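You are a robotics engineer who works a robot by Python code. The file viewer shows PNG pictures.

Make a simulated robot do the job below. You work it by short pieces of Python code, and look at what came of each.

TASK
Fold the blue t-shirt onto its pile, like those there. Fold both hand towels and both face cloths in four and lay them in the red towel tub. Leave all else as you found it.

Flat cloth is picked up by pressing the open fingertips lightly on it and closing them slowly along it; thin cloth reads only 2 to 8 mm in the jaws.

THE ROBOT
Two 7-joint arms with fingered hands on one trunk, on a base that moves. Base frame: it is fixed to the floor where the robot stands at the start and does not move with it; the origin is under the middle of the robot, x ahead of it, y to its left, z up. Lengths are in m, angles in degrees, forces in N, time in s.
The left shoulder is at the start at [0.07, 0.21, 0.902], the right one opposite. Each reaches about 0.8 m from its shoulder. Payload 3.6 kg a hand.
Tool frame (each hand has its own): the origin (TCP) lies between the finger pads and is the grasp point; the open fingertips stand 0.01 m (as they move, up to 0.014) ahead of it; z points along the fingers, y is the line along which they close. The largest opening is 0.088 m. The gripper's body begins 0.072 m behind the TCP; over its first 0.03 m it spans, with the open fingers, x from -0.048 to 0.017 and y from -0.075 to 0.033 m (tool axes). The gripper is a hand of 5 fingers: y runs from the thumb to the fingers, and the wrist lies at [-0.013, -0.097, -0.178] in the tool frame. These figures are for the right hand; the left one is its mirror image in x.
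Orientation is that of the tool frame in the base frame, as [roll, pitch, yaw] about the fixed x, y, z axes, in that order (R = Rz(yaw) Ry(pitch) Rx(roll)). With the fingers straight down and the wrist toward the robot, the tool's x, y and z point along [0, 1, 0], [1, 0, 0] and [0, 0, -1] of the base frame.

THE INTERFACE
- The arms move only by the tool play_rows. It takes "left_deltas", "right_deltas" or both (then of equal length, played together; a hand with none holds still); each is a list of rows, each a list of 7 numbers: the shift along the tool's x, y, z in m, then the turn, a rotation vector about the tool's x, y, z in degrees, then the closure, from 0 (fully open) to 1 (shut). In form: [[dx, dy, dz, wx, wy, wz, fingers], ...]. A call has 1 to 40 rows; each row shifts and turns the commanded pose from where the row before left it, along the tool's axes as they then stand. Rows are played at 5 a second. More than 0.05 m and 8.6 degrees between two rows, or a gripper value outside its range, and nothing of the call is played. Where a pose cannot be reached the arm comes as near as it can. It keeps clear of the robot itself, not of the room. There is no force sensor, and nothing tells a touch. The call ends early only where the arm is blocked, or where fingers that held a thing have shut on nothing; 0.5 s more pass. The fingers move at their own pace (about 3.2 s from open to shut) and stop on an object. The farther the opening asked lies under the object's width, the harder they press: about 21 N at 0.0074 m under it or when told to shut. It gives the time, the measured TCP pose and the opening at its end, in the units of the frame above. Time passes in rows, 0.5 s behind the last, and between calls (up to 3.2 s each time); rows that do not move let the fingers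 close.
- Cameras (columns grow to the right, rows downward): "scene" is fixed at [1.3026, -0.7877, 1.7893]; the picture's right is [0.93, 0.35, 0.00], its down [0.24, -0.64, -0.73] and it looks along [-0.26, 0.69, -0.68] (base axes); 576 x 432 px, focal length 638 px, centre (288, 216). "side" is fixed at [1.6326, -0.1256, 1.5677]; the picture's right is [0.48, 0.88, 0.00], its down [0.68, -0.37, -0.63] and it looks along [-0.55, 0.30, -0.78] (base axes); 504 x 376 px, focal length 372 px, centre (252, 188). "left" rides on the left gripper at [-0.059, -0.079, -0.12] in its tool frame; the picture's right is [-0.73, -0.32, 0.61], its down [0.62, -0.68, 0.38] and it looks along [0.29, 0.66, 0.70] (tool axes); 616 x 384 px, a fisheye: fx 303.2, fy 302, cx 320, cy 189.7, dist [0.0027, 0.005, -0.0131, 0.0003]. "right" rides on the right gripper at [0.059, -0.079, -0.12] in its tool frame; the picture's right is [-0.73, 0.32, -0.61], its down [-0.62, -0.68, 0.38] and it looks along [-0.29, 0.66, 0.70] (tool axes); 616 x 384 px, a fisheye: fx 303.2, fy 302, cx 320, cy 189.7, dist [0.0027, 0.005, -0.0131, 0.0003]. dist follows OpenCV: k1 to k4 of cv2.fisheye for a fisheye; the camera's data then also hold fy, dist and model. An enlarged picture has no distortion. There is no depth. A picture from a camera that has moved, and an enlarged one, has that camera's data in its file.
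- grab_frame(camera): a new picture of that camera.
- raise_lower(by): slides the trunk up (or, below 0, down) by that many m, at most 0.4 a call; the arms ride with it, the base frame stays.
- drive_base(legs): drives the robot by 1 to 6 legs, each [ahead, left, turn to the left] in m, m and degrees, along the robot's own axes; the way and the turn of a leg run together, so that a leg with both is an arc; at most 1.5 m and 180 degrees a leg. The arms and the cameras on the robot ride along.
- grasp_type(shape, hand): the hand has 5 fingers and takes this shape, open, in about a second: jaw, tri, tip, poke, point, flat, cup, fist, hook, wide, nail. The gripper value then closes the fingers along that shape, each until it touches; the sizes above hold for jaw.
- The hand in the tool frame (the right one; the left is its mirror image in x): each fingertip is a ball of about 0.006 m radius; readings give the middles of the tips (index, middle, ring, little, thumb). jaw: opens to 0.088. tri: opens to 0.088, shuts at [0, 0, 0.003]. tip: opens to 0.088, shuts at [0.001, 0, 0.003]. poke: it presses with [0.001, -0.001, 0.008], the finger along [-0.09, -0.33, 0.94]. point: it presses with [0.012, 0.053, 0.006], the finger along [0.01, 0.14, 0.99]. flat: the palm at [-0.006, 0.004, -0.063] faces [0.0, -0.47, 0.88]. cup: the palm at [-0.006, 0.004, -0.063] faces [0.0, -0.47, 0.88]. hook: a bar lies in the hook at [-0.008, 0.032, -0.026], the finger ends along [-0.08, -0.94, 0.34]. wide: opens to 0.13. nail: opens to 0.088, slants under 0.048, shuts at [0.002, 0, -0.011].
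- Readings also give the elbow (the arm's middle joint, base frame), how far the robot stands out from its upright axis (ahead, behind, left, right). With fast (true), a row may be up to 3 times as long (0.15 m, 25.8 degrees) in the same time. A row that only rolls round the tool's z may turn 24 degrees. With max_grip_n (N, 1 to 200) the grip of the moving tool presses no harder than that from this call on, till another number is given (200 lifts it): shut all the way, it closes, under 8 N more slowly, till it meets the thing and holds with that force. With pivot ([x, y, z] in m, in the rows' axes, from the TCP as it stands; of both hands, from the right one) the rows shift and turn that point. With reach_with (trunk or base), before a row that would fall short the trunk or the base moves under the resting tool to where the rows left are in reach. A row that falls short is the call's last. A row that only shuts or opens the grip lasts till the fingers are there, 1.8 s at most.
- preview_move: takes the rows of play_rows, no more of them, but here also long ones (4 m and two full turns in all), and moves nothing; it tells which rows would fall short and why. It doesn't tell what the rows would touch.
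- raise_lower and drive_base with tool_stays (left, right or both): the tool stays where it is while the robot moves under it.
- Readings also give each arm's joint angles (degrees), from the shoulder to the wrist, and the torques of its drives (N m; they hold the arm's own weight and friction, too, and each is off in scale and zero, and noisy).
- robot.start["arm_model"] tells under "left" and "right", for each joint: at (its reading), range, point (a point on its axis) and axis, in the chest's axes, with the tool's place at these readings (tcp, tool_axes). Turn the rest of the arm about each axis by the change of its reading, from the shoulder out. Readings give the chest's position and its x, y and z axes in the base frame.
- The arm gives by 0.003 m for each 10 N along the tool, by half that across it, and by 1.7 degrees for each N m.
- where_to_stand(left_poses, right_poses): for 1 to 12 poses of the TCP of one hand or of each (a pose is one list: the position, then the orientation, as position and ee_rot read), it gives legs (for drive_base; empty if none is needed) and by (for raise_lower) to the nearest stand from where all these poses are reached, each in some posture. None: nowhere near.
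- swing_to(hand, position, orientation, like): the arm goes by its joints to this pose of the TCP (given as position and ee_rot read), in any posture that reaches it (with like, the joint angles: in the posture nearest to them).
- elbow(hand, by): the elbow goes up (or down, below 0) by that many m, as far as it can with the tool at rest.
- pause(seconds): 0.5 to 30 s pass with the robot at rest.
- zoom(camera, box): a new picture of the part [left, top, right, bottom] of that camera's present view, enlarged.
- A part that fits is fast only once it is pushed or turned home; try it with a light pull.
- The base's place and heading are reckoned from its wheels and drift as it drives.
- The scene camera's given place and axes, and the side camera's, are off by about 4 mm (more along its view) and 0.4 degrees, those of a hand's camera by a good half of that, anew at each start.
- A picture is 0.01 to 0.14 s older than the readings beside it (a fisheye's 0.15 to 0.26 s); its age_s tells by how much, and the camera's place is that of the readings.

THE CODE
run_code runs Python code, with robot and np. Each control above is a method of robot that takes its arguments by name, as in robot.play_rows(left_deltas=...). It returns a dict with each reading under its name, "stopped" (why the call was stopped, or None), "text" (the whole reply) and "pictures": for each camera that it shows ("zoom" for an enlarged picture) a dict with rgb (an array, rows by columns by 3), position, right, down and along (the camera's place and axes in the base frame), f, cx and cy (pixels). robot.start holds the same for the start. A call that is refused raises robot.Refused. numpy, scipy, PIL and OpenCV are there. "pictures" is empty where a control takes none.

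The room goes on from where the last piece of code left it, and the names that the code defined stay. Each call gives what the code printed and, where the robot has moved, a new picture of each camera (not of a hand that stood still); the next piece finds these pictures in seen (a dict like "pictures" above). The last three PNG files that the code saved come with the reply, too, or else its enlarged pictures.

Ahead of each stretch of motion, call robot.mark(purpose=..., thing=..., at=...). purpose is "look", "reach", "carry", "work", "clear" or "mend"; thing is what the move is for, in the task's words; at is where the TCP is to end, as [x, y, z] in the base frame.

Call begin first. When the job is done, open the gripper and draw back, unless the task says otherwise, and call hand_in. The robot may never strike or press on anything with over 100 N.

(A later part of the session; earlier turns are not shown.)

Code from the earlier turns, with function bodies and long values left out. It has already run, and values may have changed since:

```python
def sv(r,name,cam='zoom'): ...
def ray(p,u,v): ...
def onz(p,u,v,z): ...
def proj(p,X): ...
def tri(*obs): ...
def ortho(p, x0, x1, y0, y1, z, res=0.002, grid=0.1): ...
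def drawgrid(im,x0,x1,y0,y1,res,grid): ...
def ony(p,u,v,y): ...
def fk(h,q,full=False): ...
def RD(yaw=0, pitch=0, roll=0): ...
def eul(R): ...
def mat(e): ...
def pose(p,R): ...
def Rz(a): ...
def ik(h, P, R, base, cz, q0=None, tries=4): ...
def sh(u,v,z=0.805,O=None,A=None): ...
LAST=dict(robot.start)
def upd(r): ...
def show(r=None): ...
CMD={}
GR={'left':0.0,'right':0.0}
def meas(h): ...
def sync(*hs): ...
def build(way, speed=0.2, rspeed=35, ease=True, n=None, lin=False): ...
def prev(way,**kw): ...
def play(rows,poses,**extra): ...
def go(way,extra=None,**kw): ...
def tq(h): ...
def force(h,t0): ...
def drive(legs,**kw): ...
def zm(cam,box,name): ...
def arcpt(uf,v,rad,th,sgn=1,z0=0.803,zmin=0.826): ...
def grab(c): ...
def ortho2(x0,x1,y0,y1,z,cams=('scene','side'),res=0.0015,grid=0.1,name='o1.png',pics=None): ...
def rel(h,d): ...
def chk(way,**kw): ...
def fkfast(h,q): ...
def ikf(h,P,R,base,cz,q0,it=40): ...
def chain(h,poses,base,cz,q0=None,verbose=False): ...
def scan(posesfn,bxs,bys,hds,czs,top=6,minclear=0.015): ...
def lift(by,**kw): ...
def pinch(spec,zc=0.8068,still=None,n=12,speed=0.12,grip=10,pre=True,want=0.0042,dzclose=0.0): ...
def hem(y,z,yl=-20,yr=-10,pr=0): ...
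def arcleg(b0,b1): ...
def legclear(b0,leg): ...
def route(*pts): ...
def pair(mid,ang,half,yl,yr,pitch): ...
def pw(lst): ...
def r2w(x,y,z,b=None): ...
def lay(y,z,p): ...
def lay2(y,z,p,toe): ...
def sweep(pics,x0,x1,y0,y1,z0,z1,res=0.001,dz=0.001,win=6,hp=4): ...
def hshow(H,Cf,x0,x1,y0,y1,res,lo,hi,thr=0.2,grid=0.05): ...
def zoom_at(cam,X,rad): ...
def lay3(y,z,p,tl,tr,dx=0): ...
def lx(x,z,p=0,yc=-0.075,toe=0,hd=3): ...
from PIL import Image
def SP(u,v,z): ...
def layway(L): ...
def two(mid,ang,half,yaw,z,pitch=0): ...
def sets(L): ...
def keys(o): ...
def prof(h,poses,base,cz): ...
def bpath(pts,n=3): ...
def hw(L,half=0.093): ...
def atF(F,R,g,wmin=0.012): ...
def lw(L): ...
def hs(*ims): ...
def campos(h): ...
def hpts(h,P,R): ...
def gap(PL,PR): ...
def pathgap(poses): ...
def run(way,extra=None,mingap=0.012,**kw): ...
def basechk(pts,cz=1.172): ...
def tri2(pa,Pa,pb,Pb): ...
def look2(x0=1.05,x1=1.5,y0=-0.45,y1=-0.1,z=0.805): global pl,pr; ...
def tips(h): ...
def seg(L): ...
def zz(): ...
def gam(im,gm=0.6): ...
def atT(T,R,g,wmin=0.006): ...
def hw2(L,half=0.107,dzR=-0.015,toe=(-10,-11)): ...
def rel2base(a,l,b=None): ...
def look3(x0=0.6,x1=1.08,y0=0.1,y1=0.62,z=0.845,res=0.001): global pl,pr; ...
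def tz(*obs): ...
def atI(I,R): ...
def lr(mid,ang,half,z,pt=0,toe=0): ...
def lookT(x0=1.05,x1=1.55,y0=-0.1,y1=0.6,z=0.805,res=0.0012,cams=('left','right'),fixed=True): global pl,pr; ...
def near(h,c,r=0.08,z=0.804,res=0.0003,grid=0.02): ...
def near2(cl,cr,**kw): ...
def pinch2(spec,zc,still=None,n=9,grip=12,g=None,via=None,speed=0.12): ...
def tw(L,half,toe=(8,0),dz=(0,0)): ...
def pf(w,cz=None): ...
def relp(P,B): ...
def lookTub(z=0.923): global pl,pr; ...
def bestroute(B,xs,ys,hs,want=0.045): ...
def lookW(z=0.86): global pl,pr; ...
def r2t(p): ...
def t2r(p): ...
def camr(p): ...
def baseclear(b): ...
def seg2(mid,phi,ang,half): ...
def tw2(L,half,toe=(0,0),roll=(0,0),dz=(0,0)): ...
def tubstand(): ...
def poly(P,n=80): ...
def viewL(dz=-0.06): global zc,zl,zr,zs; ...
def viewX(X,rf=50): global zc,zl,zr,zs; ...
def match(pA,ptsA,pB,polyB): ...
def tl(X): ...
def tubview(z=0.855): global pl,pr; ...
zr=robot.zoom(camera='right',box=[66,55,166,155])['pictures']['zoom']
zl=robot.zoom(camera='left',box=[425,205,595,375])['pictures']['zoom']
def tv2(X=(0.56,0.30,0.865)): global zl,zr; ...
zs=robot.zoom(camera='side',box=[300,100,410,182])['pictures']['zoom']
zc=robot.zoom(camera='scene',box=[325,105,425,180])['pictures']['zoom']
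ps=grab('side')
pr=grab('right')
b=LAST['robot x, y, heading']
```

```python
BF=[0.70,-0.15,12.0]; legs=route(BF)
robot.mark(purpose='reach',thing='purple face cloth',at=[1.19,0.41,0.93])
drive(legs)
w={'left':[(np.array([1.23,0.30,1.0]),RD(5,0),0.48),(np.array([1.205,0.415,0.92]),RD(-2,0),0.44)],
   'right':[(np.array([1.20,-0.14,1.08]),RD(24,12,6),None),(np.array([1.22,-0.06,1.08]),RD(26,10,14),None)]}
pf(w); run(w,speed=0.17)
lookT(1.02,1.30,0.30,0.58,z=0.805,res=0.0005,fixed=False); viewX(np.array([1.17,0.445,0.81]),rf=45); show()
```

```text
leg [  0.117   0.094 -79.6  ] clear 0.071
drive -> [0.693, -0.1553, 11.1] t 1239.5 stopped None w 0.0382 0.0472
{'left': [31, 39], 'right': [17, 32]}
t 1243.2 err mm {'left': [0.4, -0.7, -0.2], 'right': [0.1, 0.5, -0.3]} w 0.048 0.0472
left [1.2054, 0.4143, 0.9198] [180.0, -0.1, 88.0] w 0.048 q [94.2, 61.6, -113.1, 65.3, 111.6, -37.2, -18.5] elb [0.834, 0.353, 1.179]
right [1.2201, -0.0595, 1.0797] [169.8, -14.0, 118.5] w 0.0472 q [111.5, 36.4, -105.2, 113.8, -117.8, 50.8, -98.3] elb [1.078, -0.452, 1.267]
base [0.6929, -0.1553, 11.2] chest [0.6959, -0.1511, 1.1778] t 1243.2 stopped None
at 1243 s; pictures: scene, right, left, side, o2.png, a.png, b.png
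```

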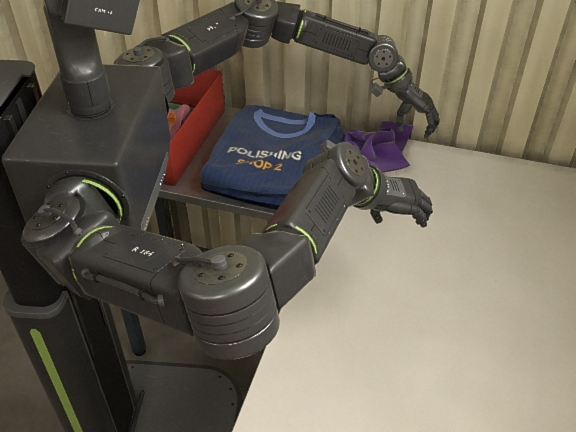

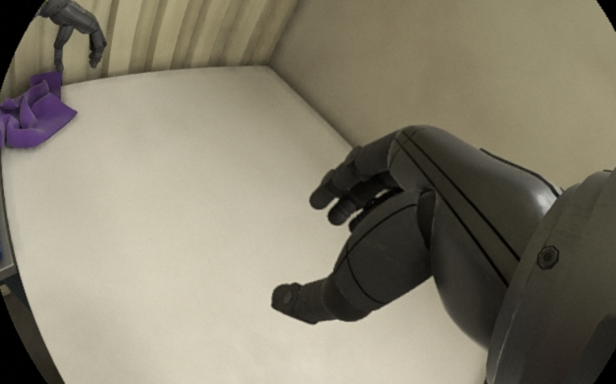

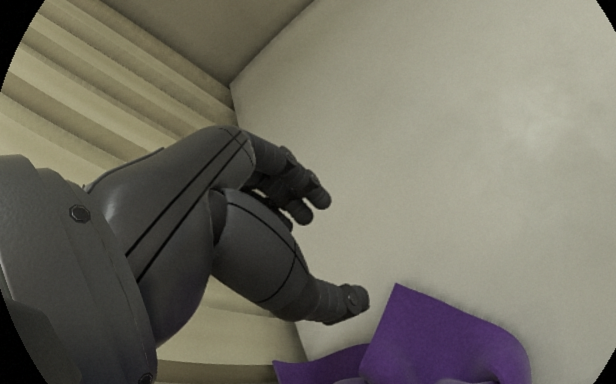

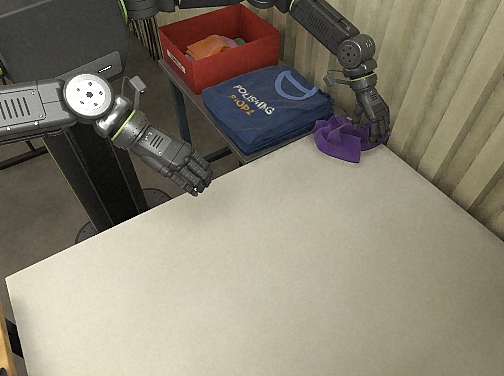

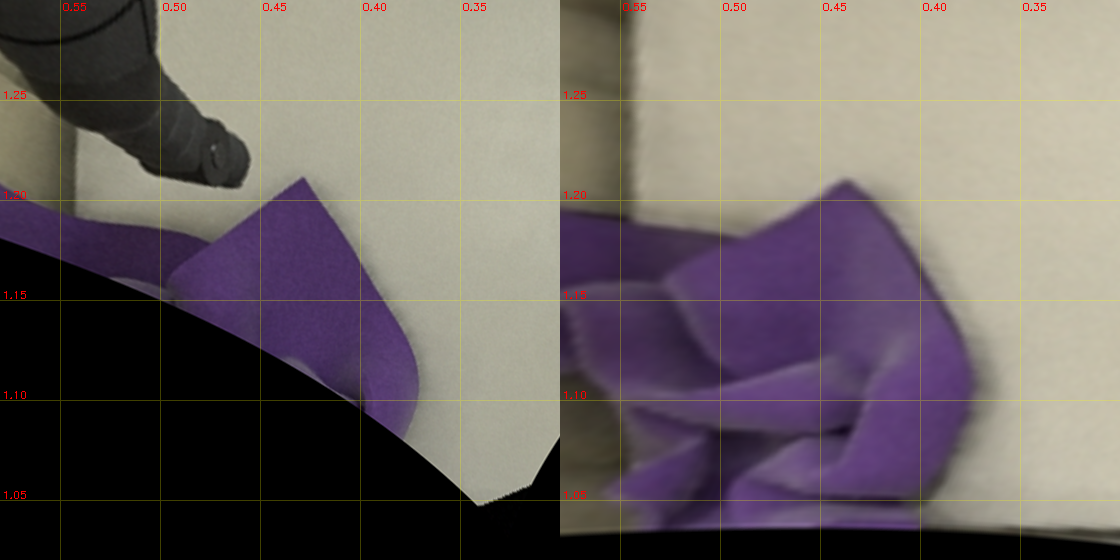

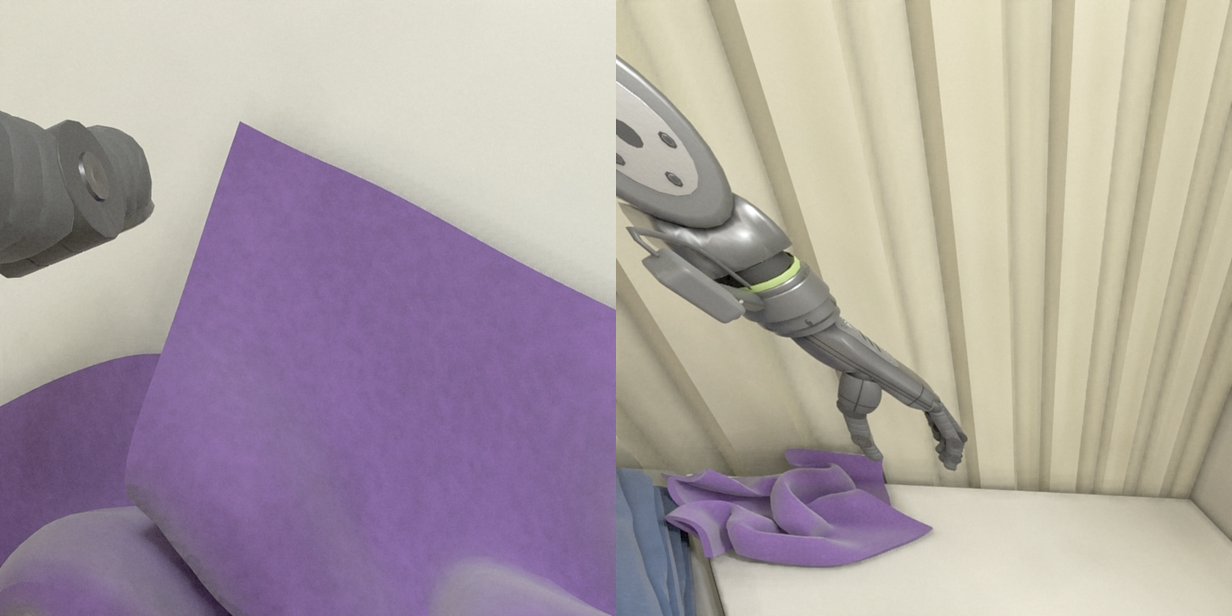

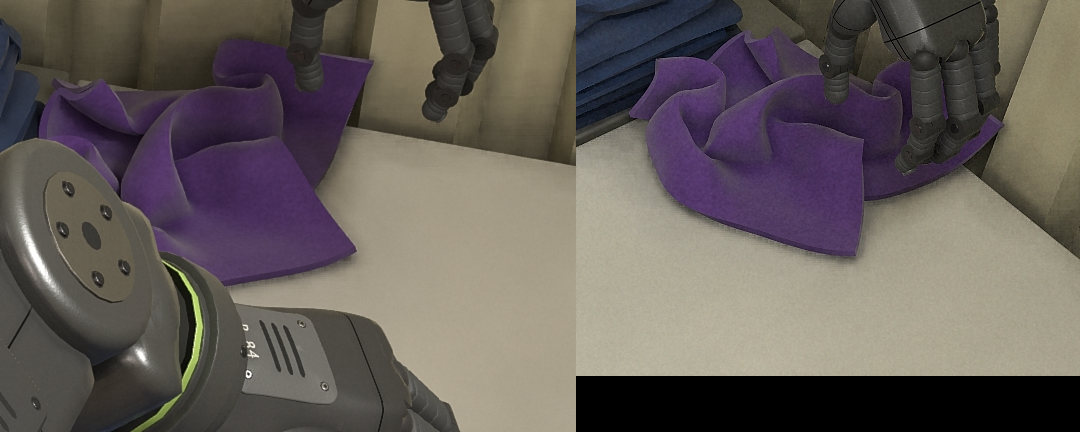

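```python
O,e=tri((zl,240,122),(zr,317,527)); print(O,e)
R=RD(-8,-1.5); Tm=O[:2]-0.046*R[:2,1]+[0,-0.002]; c=atT([*Tm,0.804],R,0.44); print(Tm,c)
robot.mark(purpose='reach',thing='purple face cloth, free corner',at=c.tolist())
pinch2({'left':(c[:2],R)},c[2],still={'left':-1},n=10,grip=14,g=0.44)
viewX(np.array([1.175,0.435,0.815]),rf=45)
```

```text
[1.2083 0.4253 0.8153] [0.0002, 0.0002]
[1.1628 0.4297] [1.1932 0.4255 0.8062]
t 1245.1 err mm {'left': [0.6, -1.2, -0.5]} w 0.048 0.0472
t 1246.2 err mm {'left': [0.3, -1.2, 4.3]} w 0.0484 0.0472
press {'left': array([0.8, 0.1, 6.8])}
t 1248.7 err mm {'left': [1.3, -1.7, 3.5]} w 0.007 0.0472
closed {'left': array([5.5, 0.6, 5. ])}
left [1.175, 0.4265, 0.8097] [[-0.005, 0.0085, 0.003], [0.0095, 0.0089, 0.0036], [0.0231, 0.0073, 0.0002], [0.0344, 0.0081, -0.0097], [-0.0011, 0.0001, -0.0006]]
at 1249 s; pictures: scene, left, side, a.png, b.png
```

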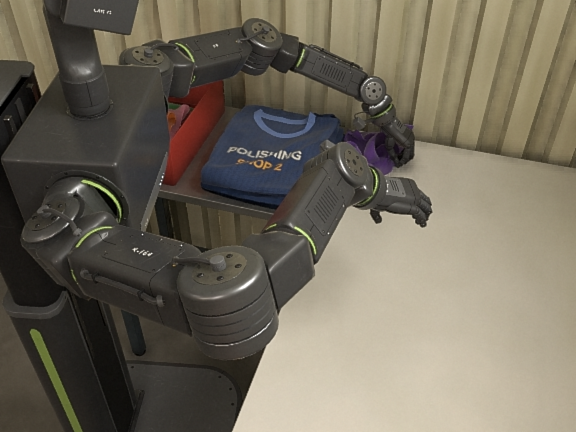

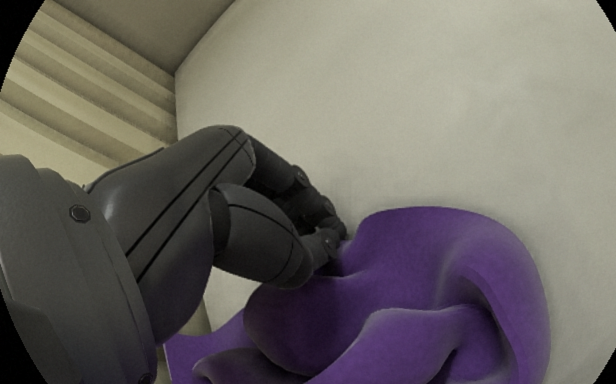

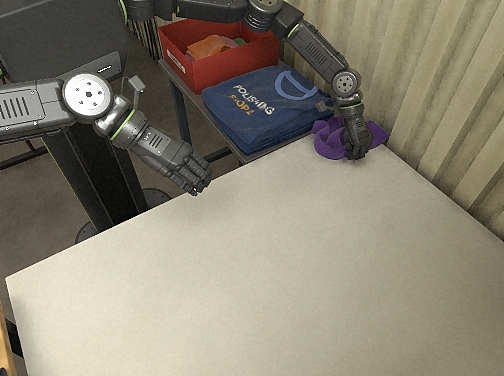

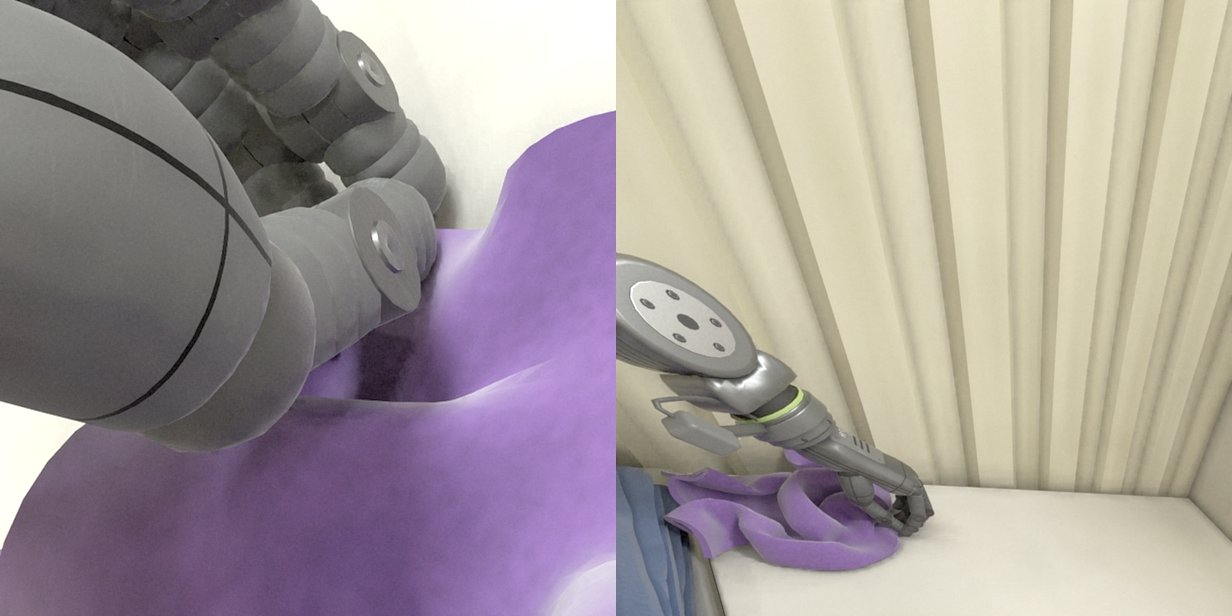

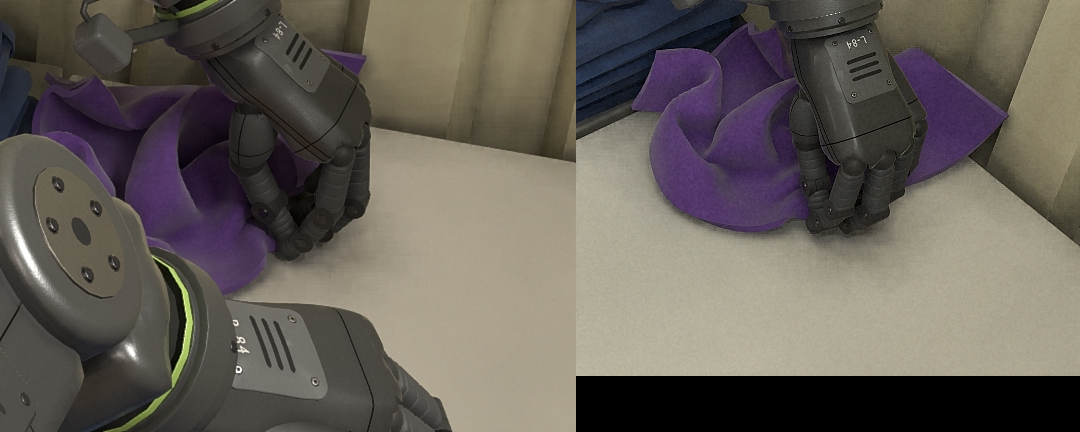

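```python
p0=CMD['left'][0]
robot.mark(purpose='work',thing='purple face cloth: lift by the corner',at=(p0+[0.015,-0.005,0.035]).tolist())
go({'left':[(p0+[0.015,-0.005,0.035],None,None)]},speed=0.08)
viewX(np.array([1.16,0.435,0.815]),rf=45); lookT(1.05,1.27,0.33,0.55,z=0.806,res=0.0004,fixed=False)
```

```text
t 1250.6 err mm {'left': [-0.9, -0.9, -0.5]} w 0.0051 0.0472
at 1251 s; pictures: scene, left, side, a.png, b.png, o2.png
```

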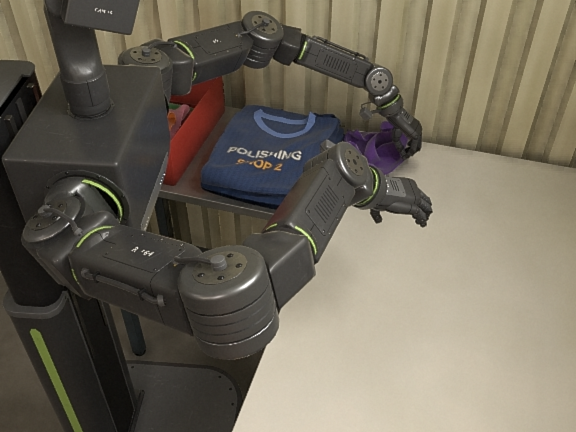

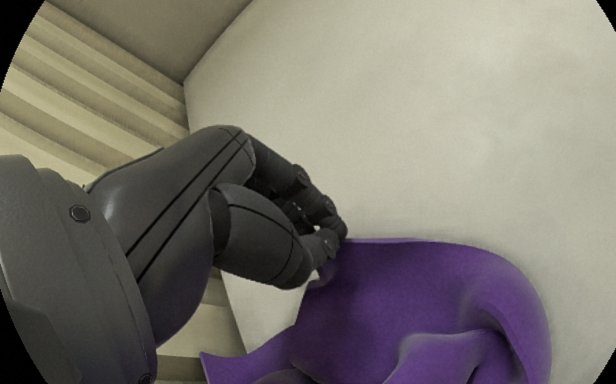

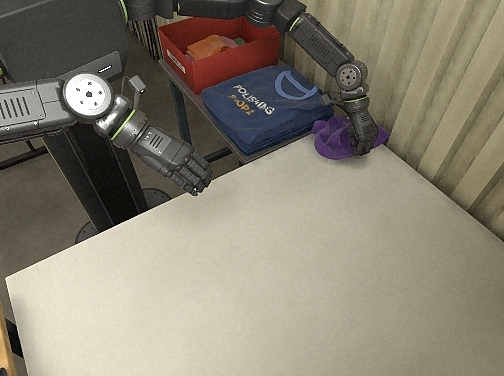

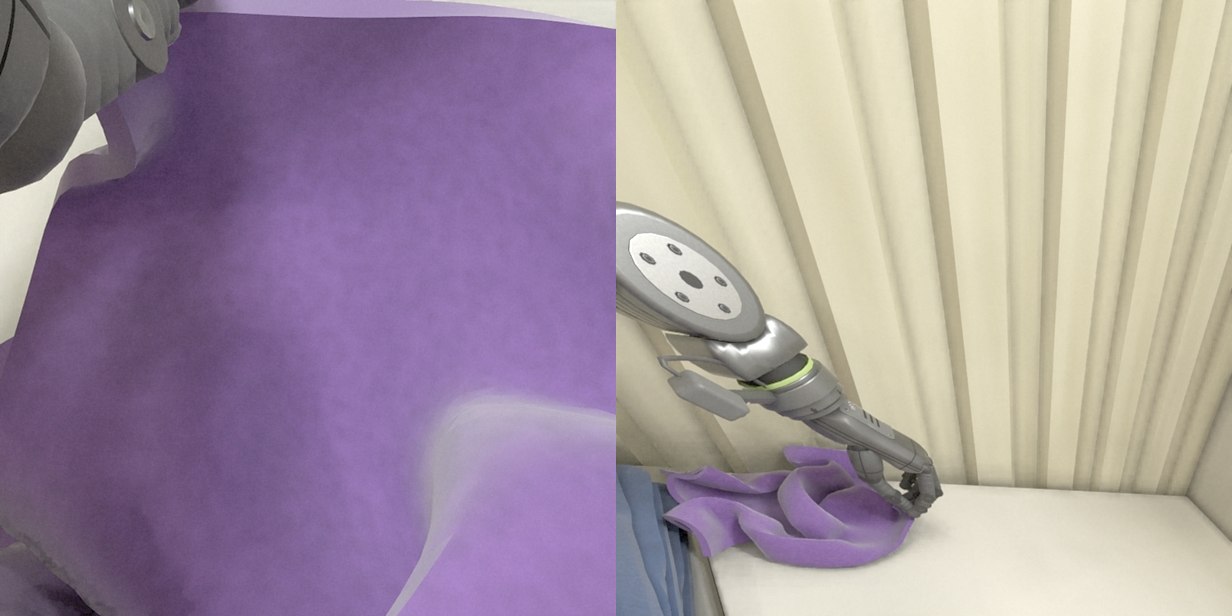

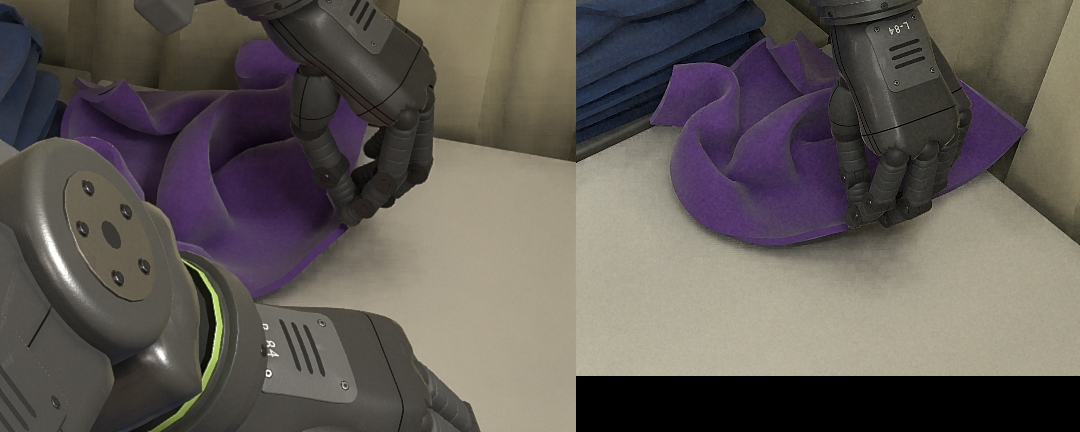

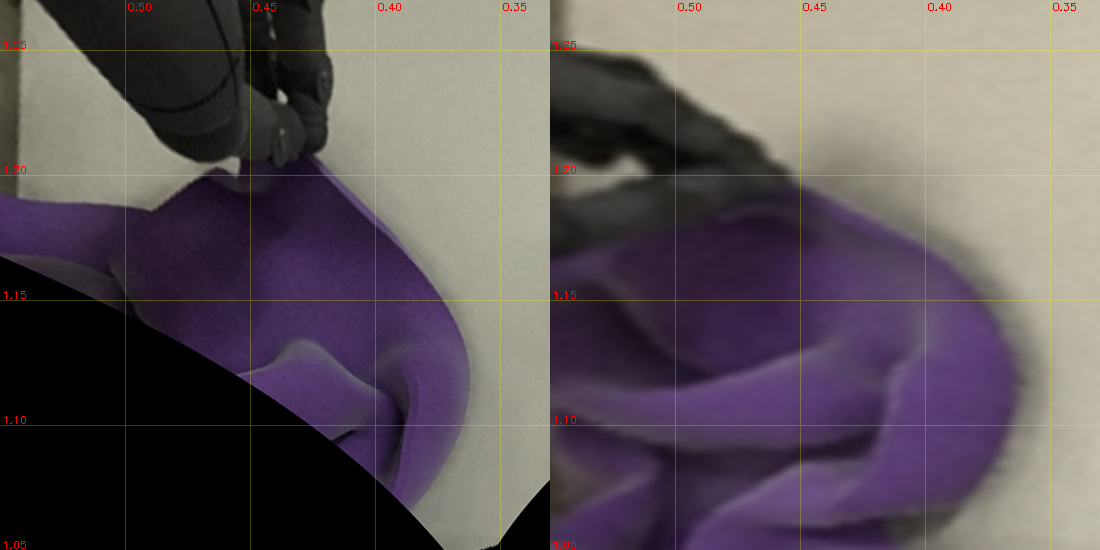

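```python
w={'left':[(np.array([1.235,0.37,0.92]),RD(-8,4),None),(np.array([1.26,0.24,1.08]),RD(-8,16),None),(np.array([1.25,0.09,1.215]),RD(-12,32),None)],
   'right':[(np.array([1.23,-0.08,1.08]),RD(28,8,22),None),(np.array([1.25,-0.11,1.075]),RD(34,4,38),None),(np.array([1.27,-0.13,1.07]),RD(40,0,56),0.52)]}
pf(w)
robot.mark(purpose='work',thing='purple face cloth: lift by the corner',at=[1.25,0.09,1.215])
run(w,speed=0.12); viewX(np.array([1.25,0.07,1.05]),rf=75)
```

```text
{'left': [44, 40, 34], 'right': [34, 26, 9]}
t 1256.7 err mm {'left': [-0.6, -0.5, -0.6], 'right': [0.4, -0.1, 0.7]} w 0.0051 0.0413
at 1259 s; pictures: scene, right, left, side, a.png, b.png
```

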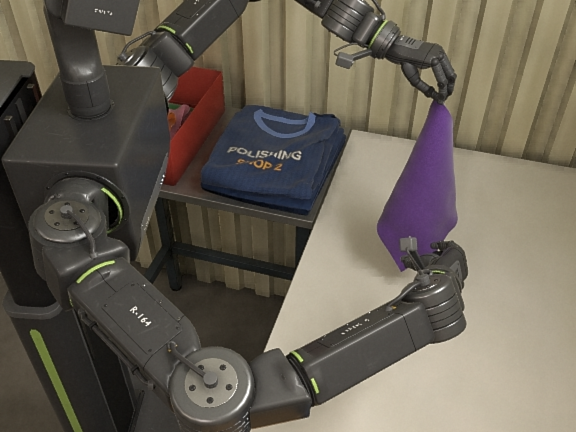

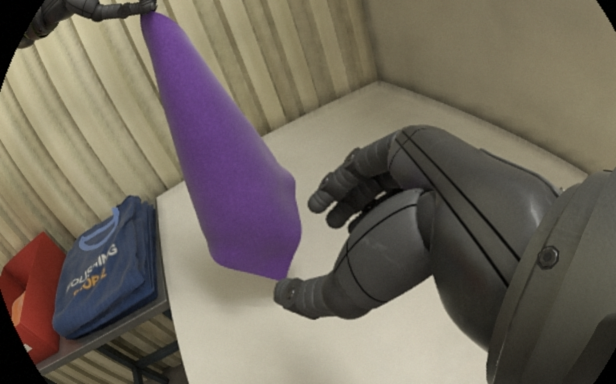

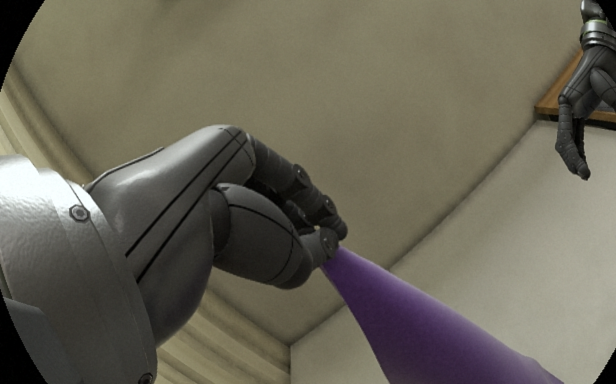

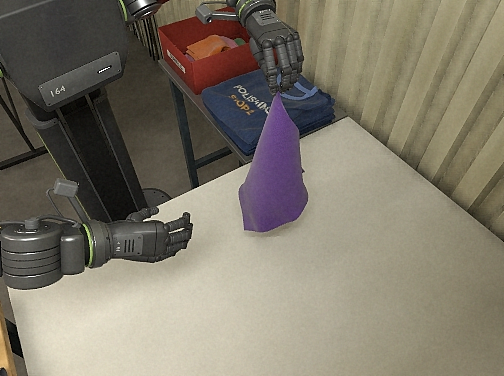

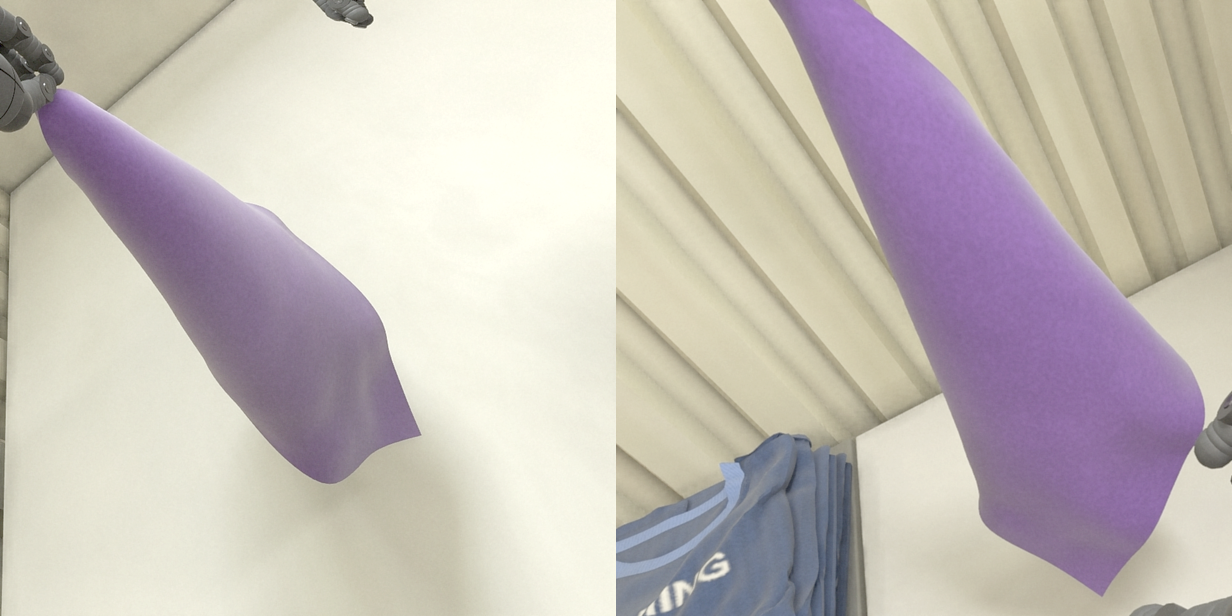

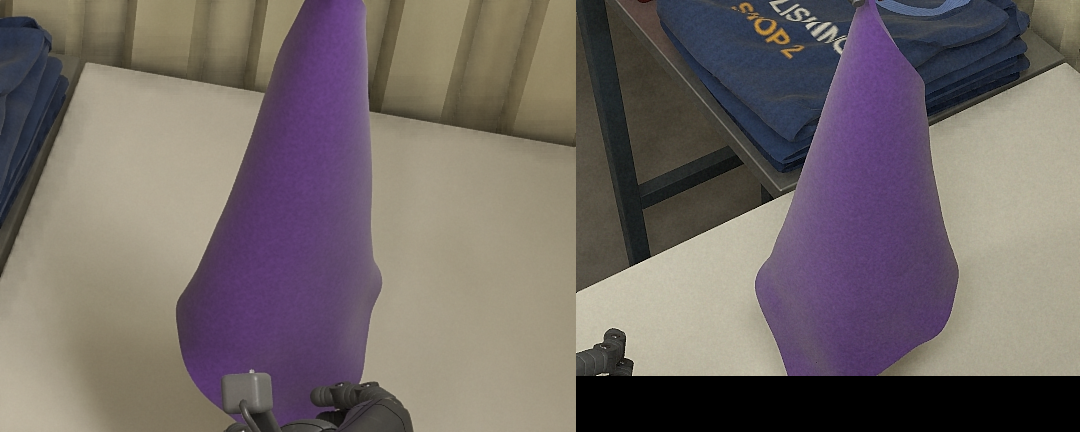

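```python
pr=grab('right'); ps=grab('side')
print(tz((zl,421,435),(zr,487,596)))
w={'left':[(np.array([1.21,0.01,1.19]),RD(-12,30),None),(np.array([1.215,0.015,1.145]),RD(-12,26),None),(np.array([1.25,0.075,1.06]),RD(-10,18),None),(np.array([1.295,0.155,0.95]),RD(-6,8),None),(np.array([1.325,0.21,0.875]),RD(-2,2),None)],
   'right':[(np.array([1.22,-0.24,1.04]),RD(42,2,30),None),(np.array([1.20,-0.25,1.02]),RD(45,2,20),None),(np.array([1.18,-0.23,0.99]),RD(48,2,10),0.48),(np.array([1.17,-0.20,0.97]),RD(50,2,4),0.45),(np.array([1.165,-0.17,0.95]),RD(52,2,0),0.44)]}
pf(w); ok,rows,poses=chk(w,speed=0.15); print(min(pathgap(poses)))
robot.mark(purpose='work',thing='purple face cloth: lay it down with a corner free',at=[1.325,0.21,0.875])
run(w,speed=0.15)
lookT(1.05,1.40,-0.2,0.25,z=0.806,res=0.0008,fixed=False); viewX(np.array([1.20,-0.02,0.81]),rf=50)
```

```text
(array([1.2129, 0.0787, 0.8275]), [0.0094, 0.0094])
{'left': [22, 23, 34, 43, 42], 'right': [4, 5, 15, 19, 18]}
0.235
t 1264.2 err mm {'left': [-43.8, -79.5, 106.8], 'right': [7.2, -39.6, 26.4]} w 0.0 0.0472
STOPPED stopped in row 15 (left hand): the held thing left the tool; the commanded pose is now the measured one
Traceback (most recent call last):
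  File "code392", line 7, in <module>
    run(w,speed=0.15)
    ~~~^^^^^^^^^^^^^^
  File "code200", line 16, in run
    return play(rows,poses,**(extra or {}))
  File "code14", line 54, in play
    print('STOPPED',r['stopped']); sync(*rows.keys()); raise RuntimeError(r['stopped'])
                                                       ^^^^^^^^^^^^^^^^^^^^^^^^^^^^^^^^
RuntimeError: stopped in row 15 (left hand): the held thing left the tool; the commanded pose is now the measured one
at 1264 s; pictures: scene, right, left, side
```

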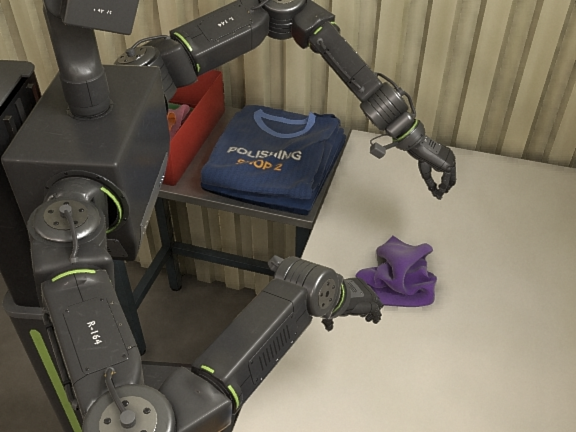

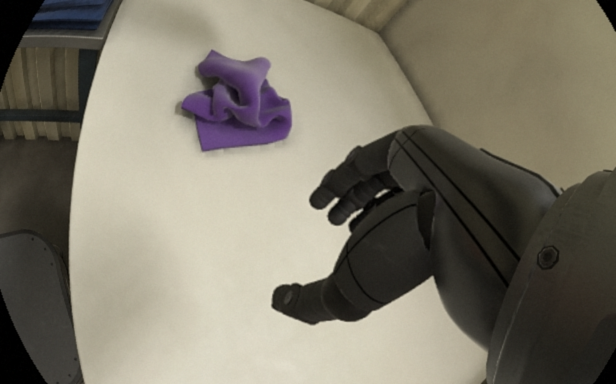

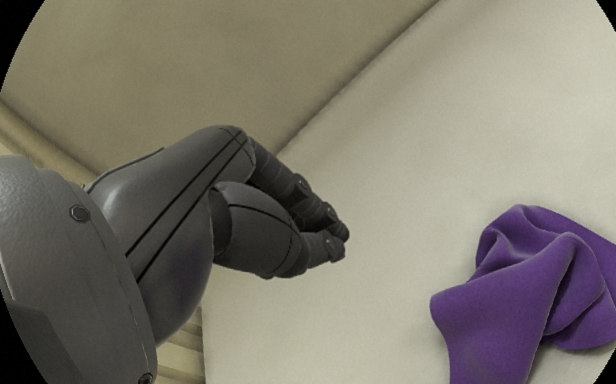

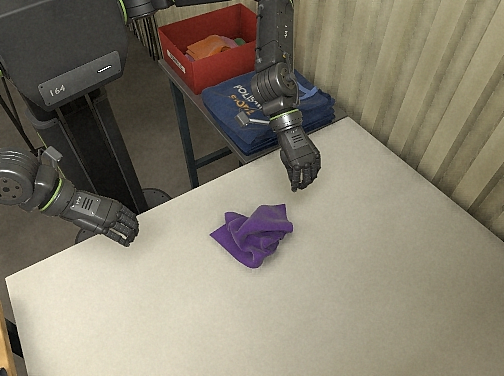

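```python
show(); print(GR)
lookT(1.10,1.35,-0.10,0.15,z=0.805,res=0.0005,fixed=False); viewX(np.array([1.19,-0.01,0.81]),rf=45)
```

```text
left [1.2812, 0.1305, 0.9818] [169.2, 0.2, 82.8] w 0.0 q [107.6, 42.3, -121.9, 95.9, 59.6, -32.4, 57.7] elb [0.914, 0.2991, 1.237]
right [1.1722, -0.2096, 0.9764] [177.9, -6.2, 139.6] w 0.0472 q [81.5, 65.4, -86.1, 125.5, -107.0, 50.8, -151.5] elb [1.006, -0.576, 1.158]
base [0.6929, -0.1553, 11.2] chest [0.6962, -0.1524, 1.1784] t 1264.2 stopped stopped in row 15 (left hand): the held thing left the tool; the commanded pose is now the measured one
{'left': 1.0, 'right': 0.44}
at 1264 s; pictures: o2.png, a.png, b.png
```

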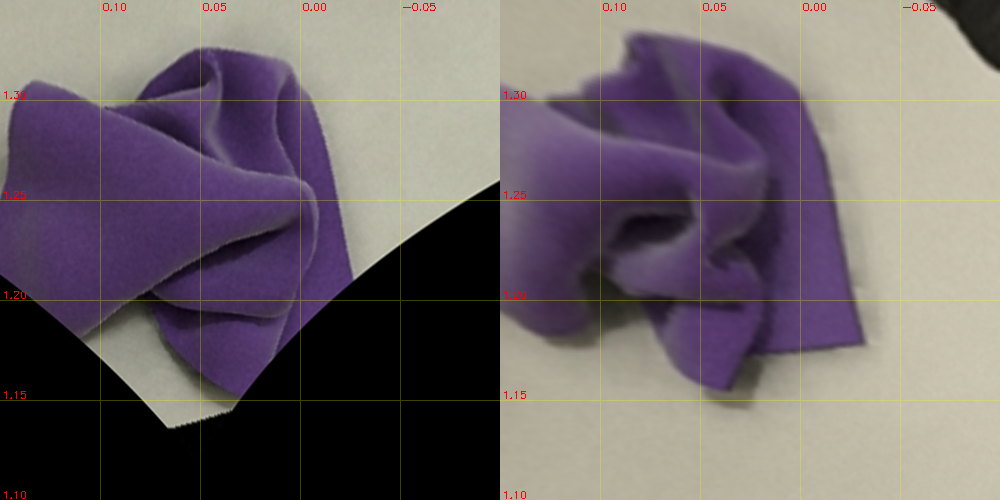

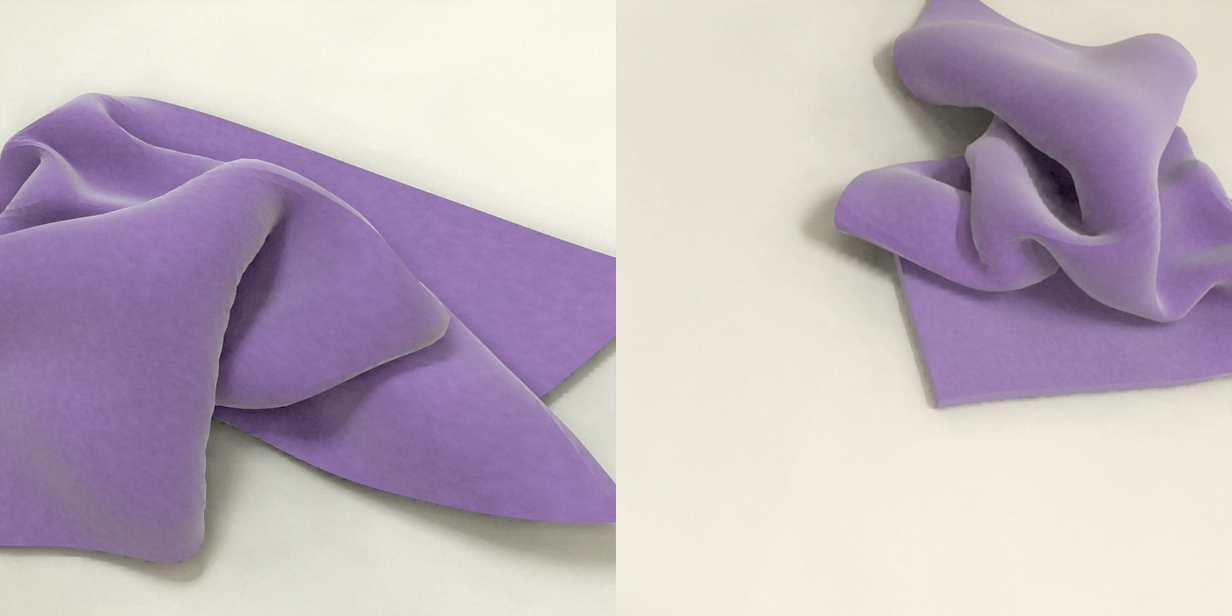

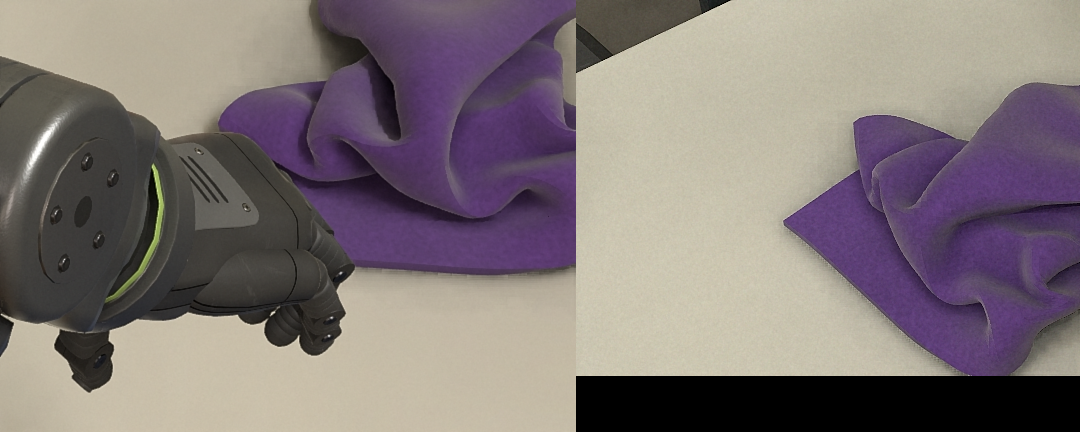

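```python
O=onz(zr,322,404,0.803); print(O)
R=RD(48,1.5); F=O[:2]+0.046*R[:2,1]; c=atF([*F,0.804],R,0.44); print(F,c)
robot.mark(purpose='reach',thing='purple face cloth, free corner',at=c.tolist())
w={'right':[(np.r_[c[:2]-0.03*R[:2,1],0.89],R,0.44),(np.r_[c[:2]-0.006*R[:2,1],0.835],R,0.44)],
   'left':[(np.array([1.27,0.18,1.01]),RD(-10,2,-15),0.75),(np.array([1.26,0.21,1.02]),RD(-14,0,-30),0.55)]}
pf(w); run(w,speed=0.15)
pinch2({'right':(c[:2],R)},c[2],still={'right':1},n=10,grip=14,g=0.44)
viewX(np.array([1.2,-0.01,0.81]),rf=45)
```

```text
[ 1.1793 -0.0306  0.803 ]
[1.2101 0.0036] [ 1.1896 -0.0192  0.8062]
{'right': [29, 25], 'left': [36, 23]}
t 1267.9 err mm {'right': [-0.4, 0.7, 0.1], 'left': [0.3, 0.9, -0.5]} w 0.0386 0.0488
t 1269.0 err mm {'right': [0.0, 0.8, 0.6]} w 0.0386 0.0488
t 1270.1 err mm {'right': [0.2, 1.3, 4.8]} w 0.0386 0.0488
press {'right': array([ 1. , -1.6, 10.4])}
t 1272.7 err mm {'right': [-0.8, 1.6, 4.7]} w 0.0386 0.0109
closed {'right': array([-1.6, -2.7, 10.4])}
right [1.2019, -0.003, 0.8109] [[0.0051, 0.0097, 0.0019], [-0.0092, 0.0086, 0.0016], [-0.0228, 0.0059, 0.0001], [-0.0361, 0.0073, -0.01], [0.0015, -0.0026, -0.0008]]
at 1273 s; pictures: scene, right, left, side, a.png, b.png
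```

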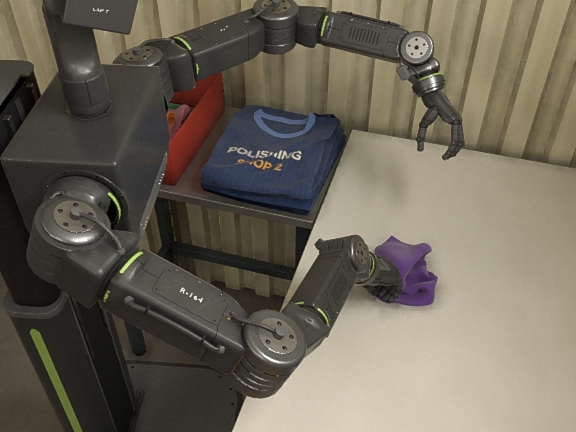

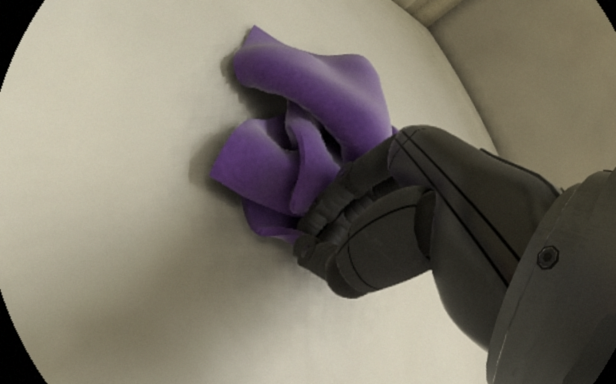

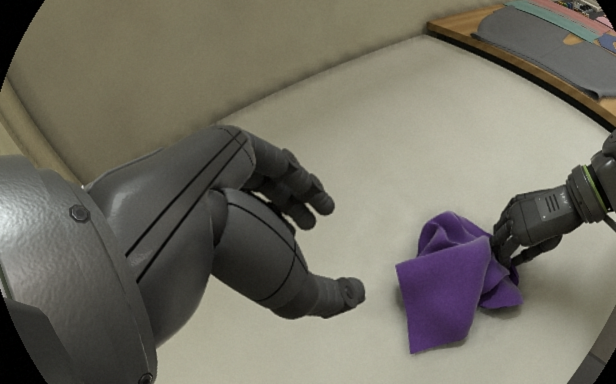

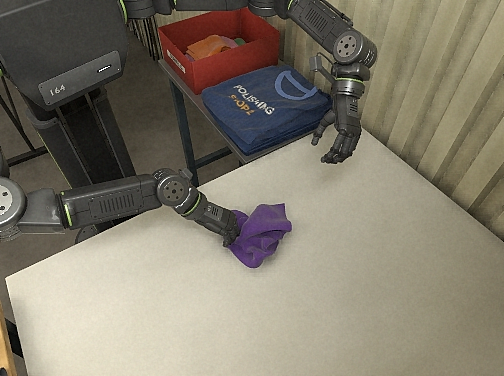

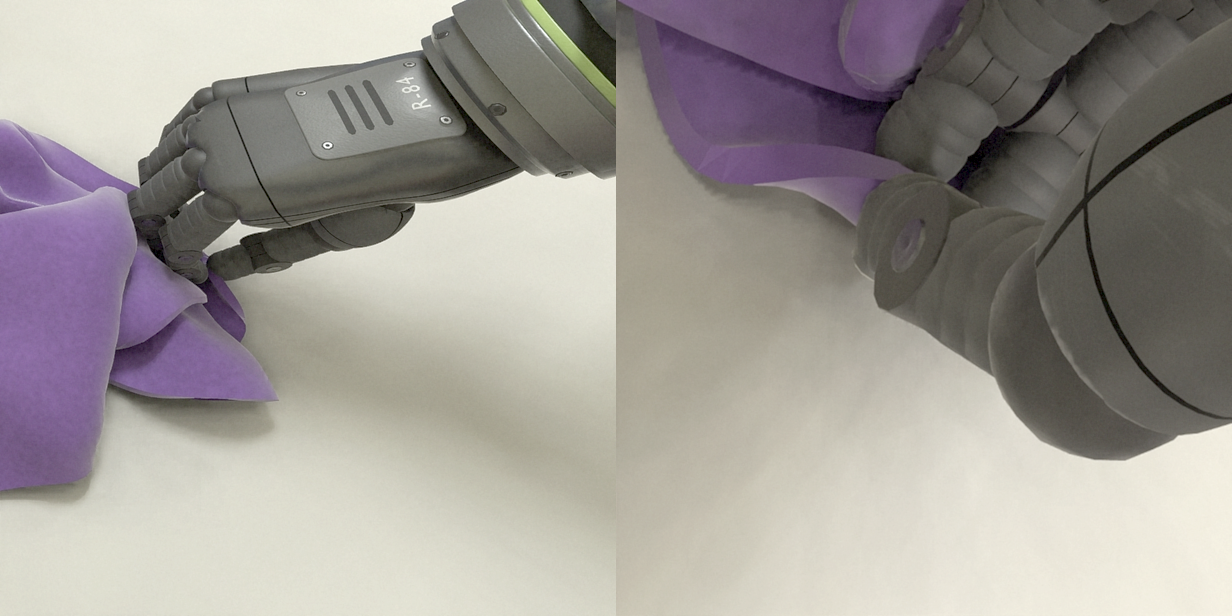

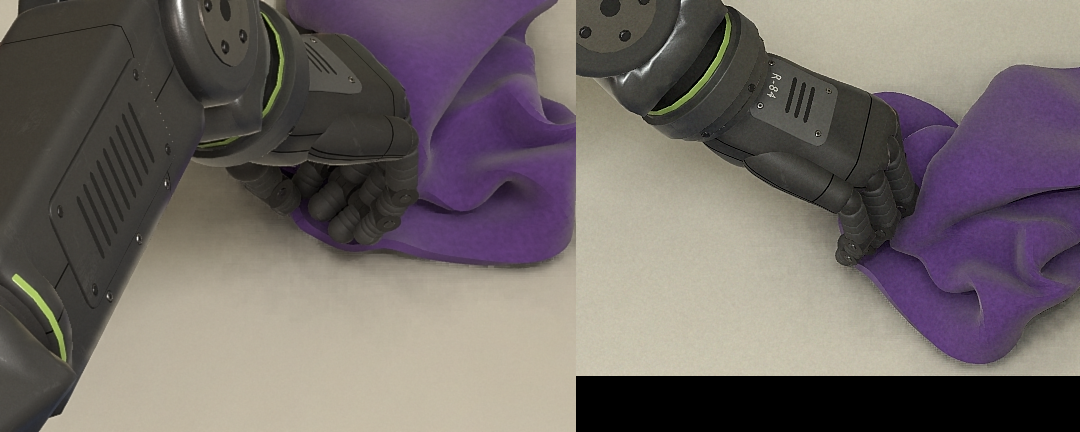

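```python
p0=CMD['right'][0]
w={'right':[(p0+[-0.012,-0.02,0.045],RD(46,6),None),(np.array([1.21,-0.06,1.02]),RD(40,20),None),(np.array([1.25,-0.11,1.225]),RD(36,36,0),None)],
   'left':[(None,None,None),(np.array([1.24,0.18,1.04]),RD(-18,0,-44),None),(np.array([1.235,0.11,1.08]),RD(-18,0,-58),0.52)]}
pf(w)
robot.mark(purpose='work',thing='purple face cloth: lift by the corner',at=[1.25,-0.11,1.225])
run(w,speed=0.13); viewX(np.array([1.24,-0.08,1.06]),rf=75); zz()
```

```text
{'right': [18, 18, 25], 'left': [23, 16, 18]}
t 1276.0 err mm {'right': [-21.6, 25.9, -99.9], 'left': [1.7, 38.9, -21.6]} w 0.0406 0.0
STOPPED stopped in row 15 (right hand): the held thing left the tool; the commanded pose is now the measured one
Traceback (most recent call last):
  File "code395", line 6, in <module>
    run(w,speed=0.13); viewX(np.array([1.24,-0.08,1.06]),rf=75); zz()
    ~~~^^^^^^^^^^^^^^
  File "code200", line 16, in run
    return play(rows,poses,**(extra or {}))
  File "code14", line 54, in play
    print('STOPPED',r['stopped']); sync(*rows.keys()); raise RuntimeError(r['stopped'])
                                                       ^^^^^^^^^^^^^^^^^^^^^^^^^^^^^^^^
RuntimeError: stopped in row 15 (right hand): the held thing left the tool; the commanded pose is now the measured one
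at 1276 s; pictures: scene, right, left, side
```

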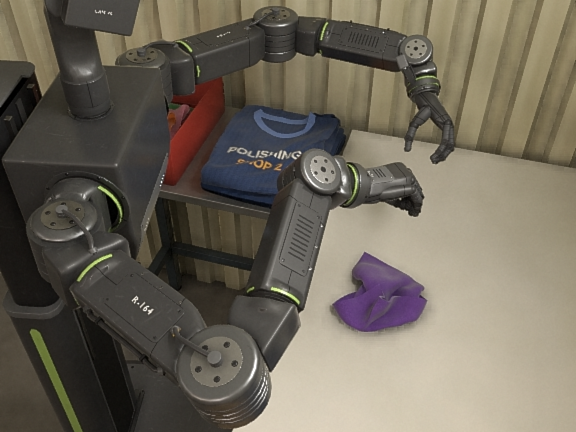

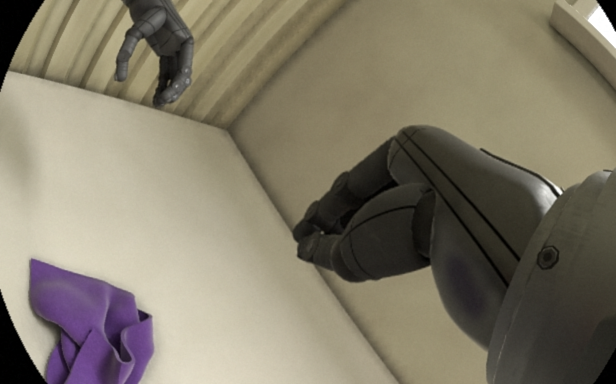

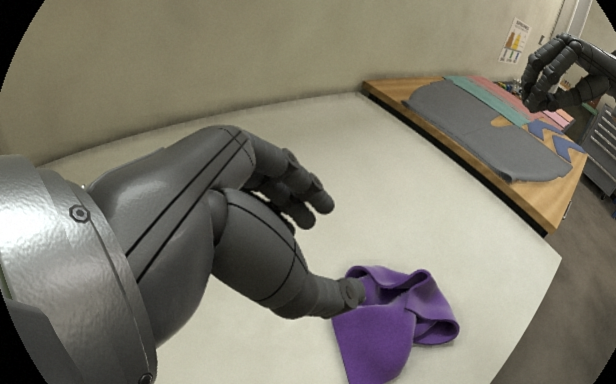

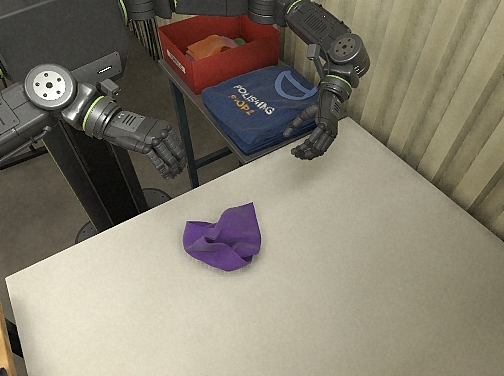

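```python
show()
lookT(1.08,1.36,-0.13,0.18,z=0.806,res=0.0006,fixed=False); viewX(np.array([1.21,0.05,0.81]),rf=55)
```

```text
left [1.2367, 0.1489, 1.0584] [179.8, 50.9, 71.7] w 0.0406 q [87.5, 49.4, -88.4, 67.4, 144.3, -61.7, -9.3] elb [0.894, 0.321, 1.168]
right [1.2284, -0.0841, 1.1251] [151.9, 0.2, 128.2] w 0.0 q [87.2, 43.5, -74.6, 123.2, -138.5, 64.1, -119.4] elb [1.078, -0.484, 1.172]
base [0.6929, -0.1553, 11.2] chest [0.696, -0.1519, 1.1764] t 1276.0 stopped stopped in row 15 (right hand): the held thing left the tool; the commanded pose is now the measured one
at 1276 s; pictures: o2.png, a.png, b.png
```

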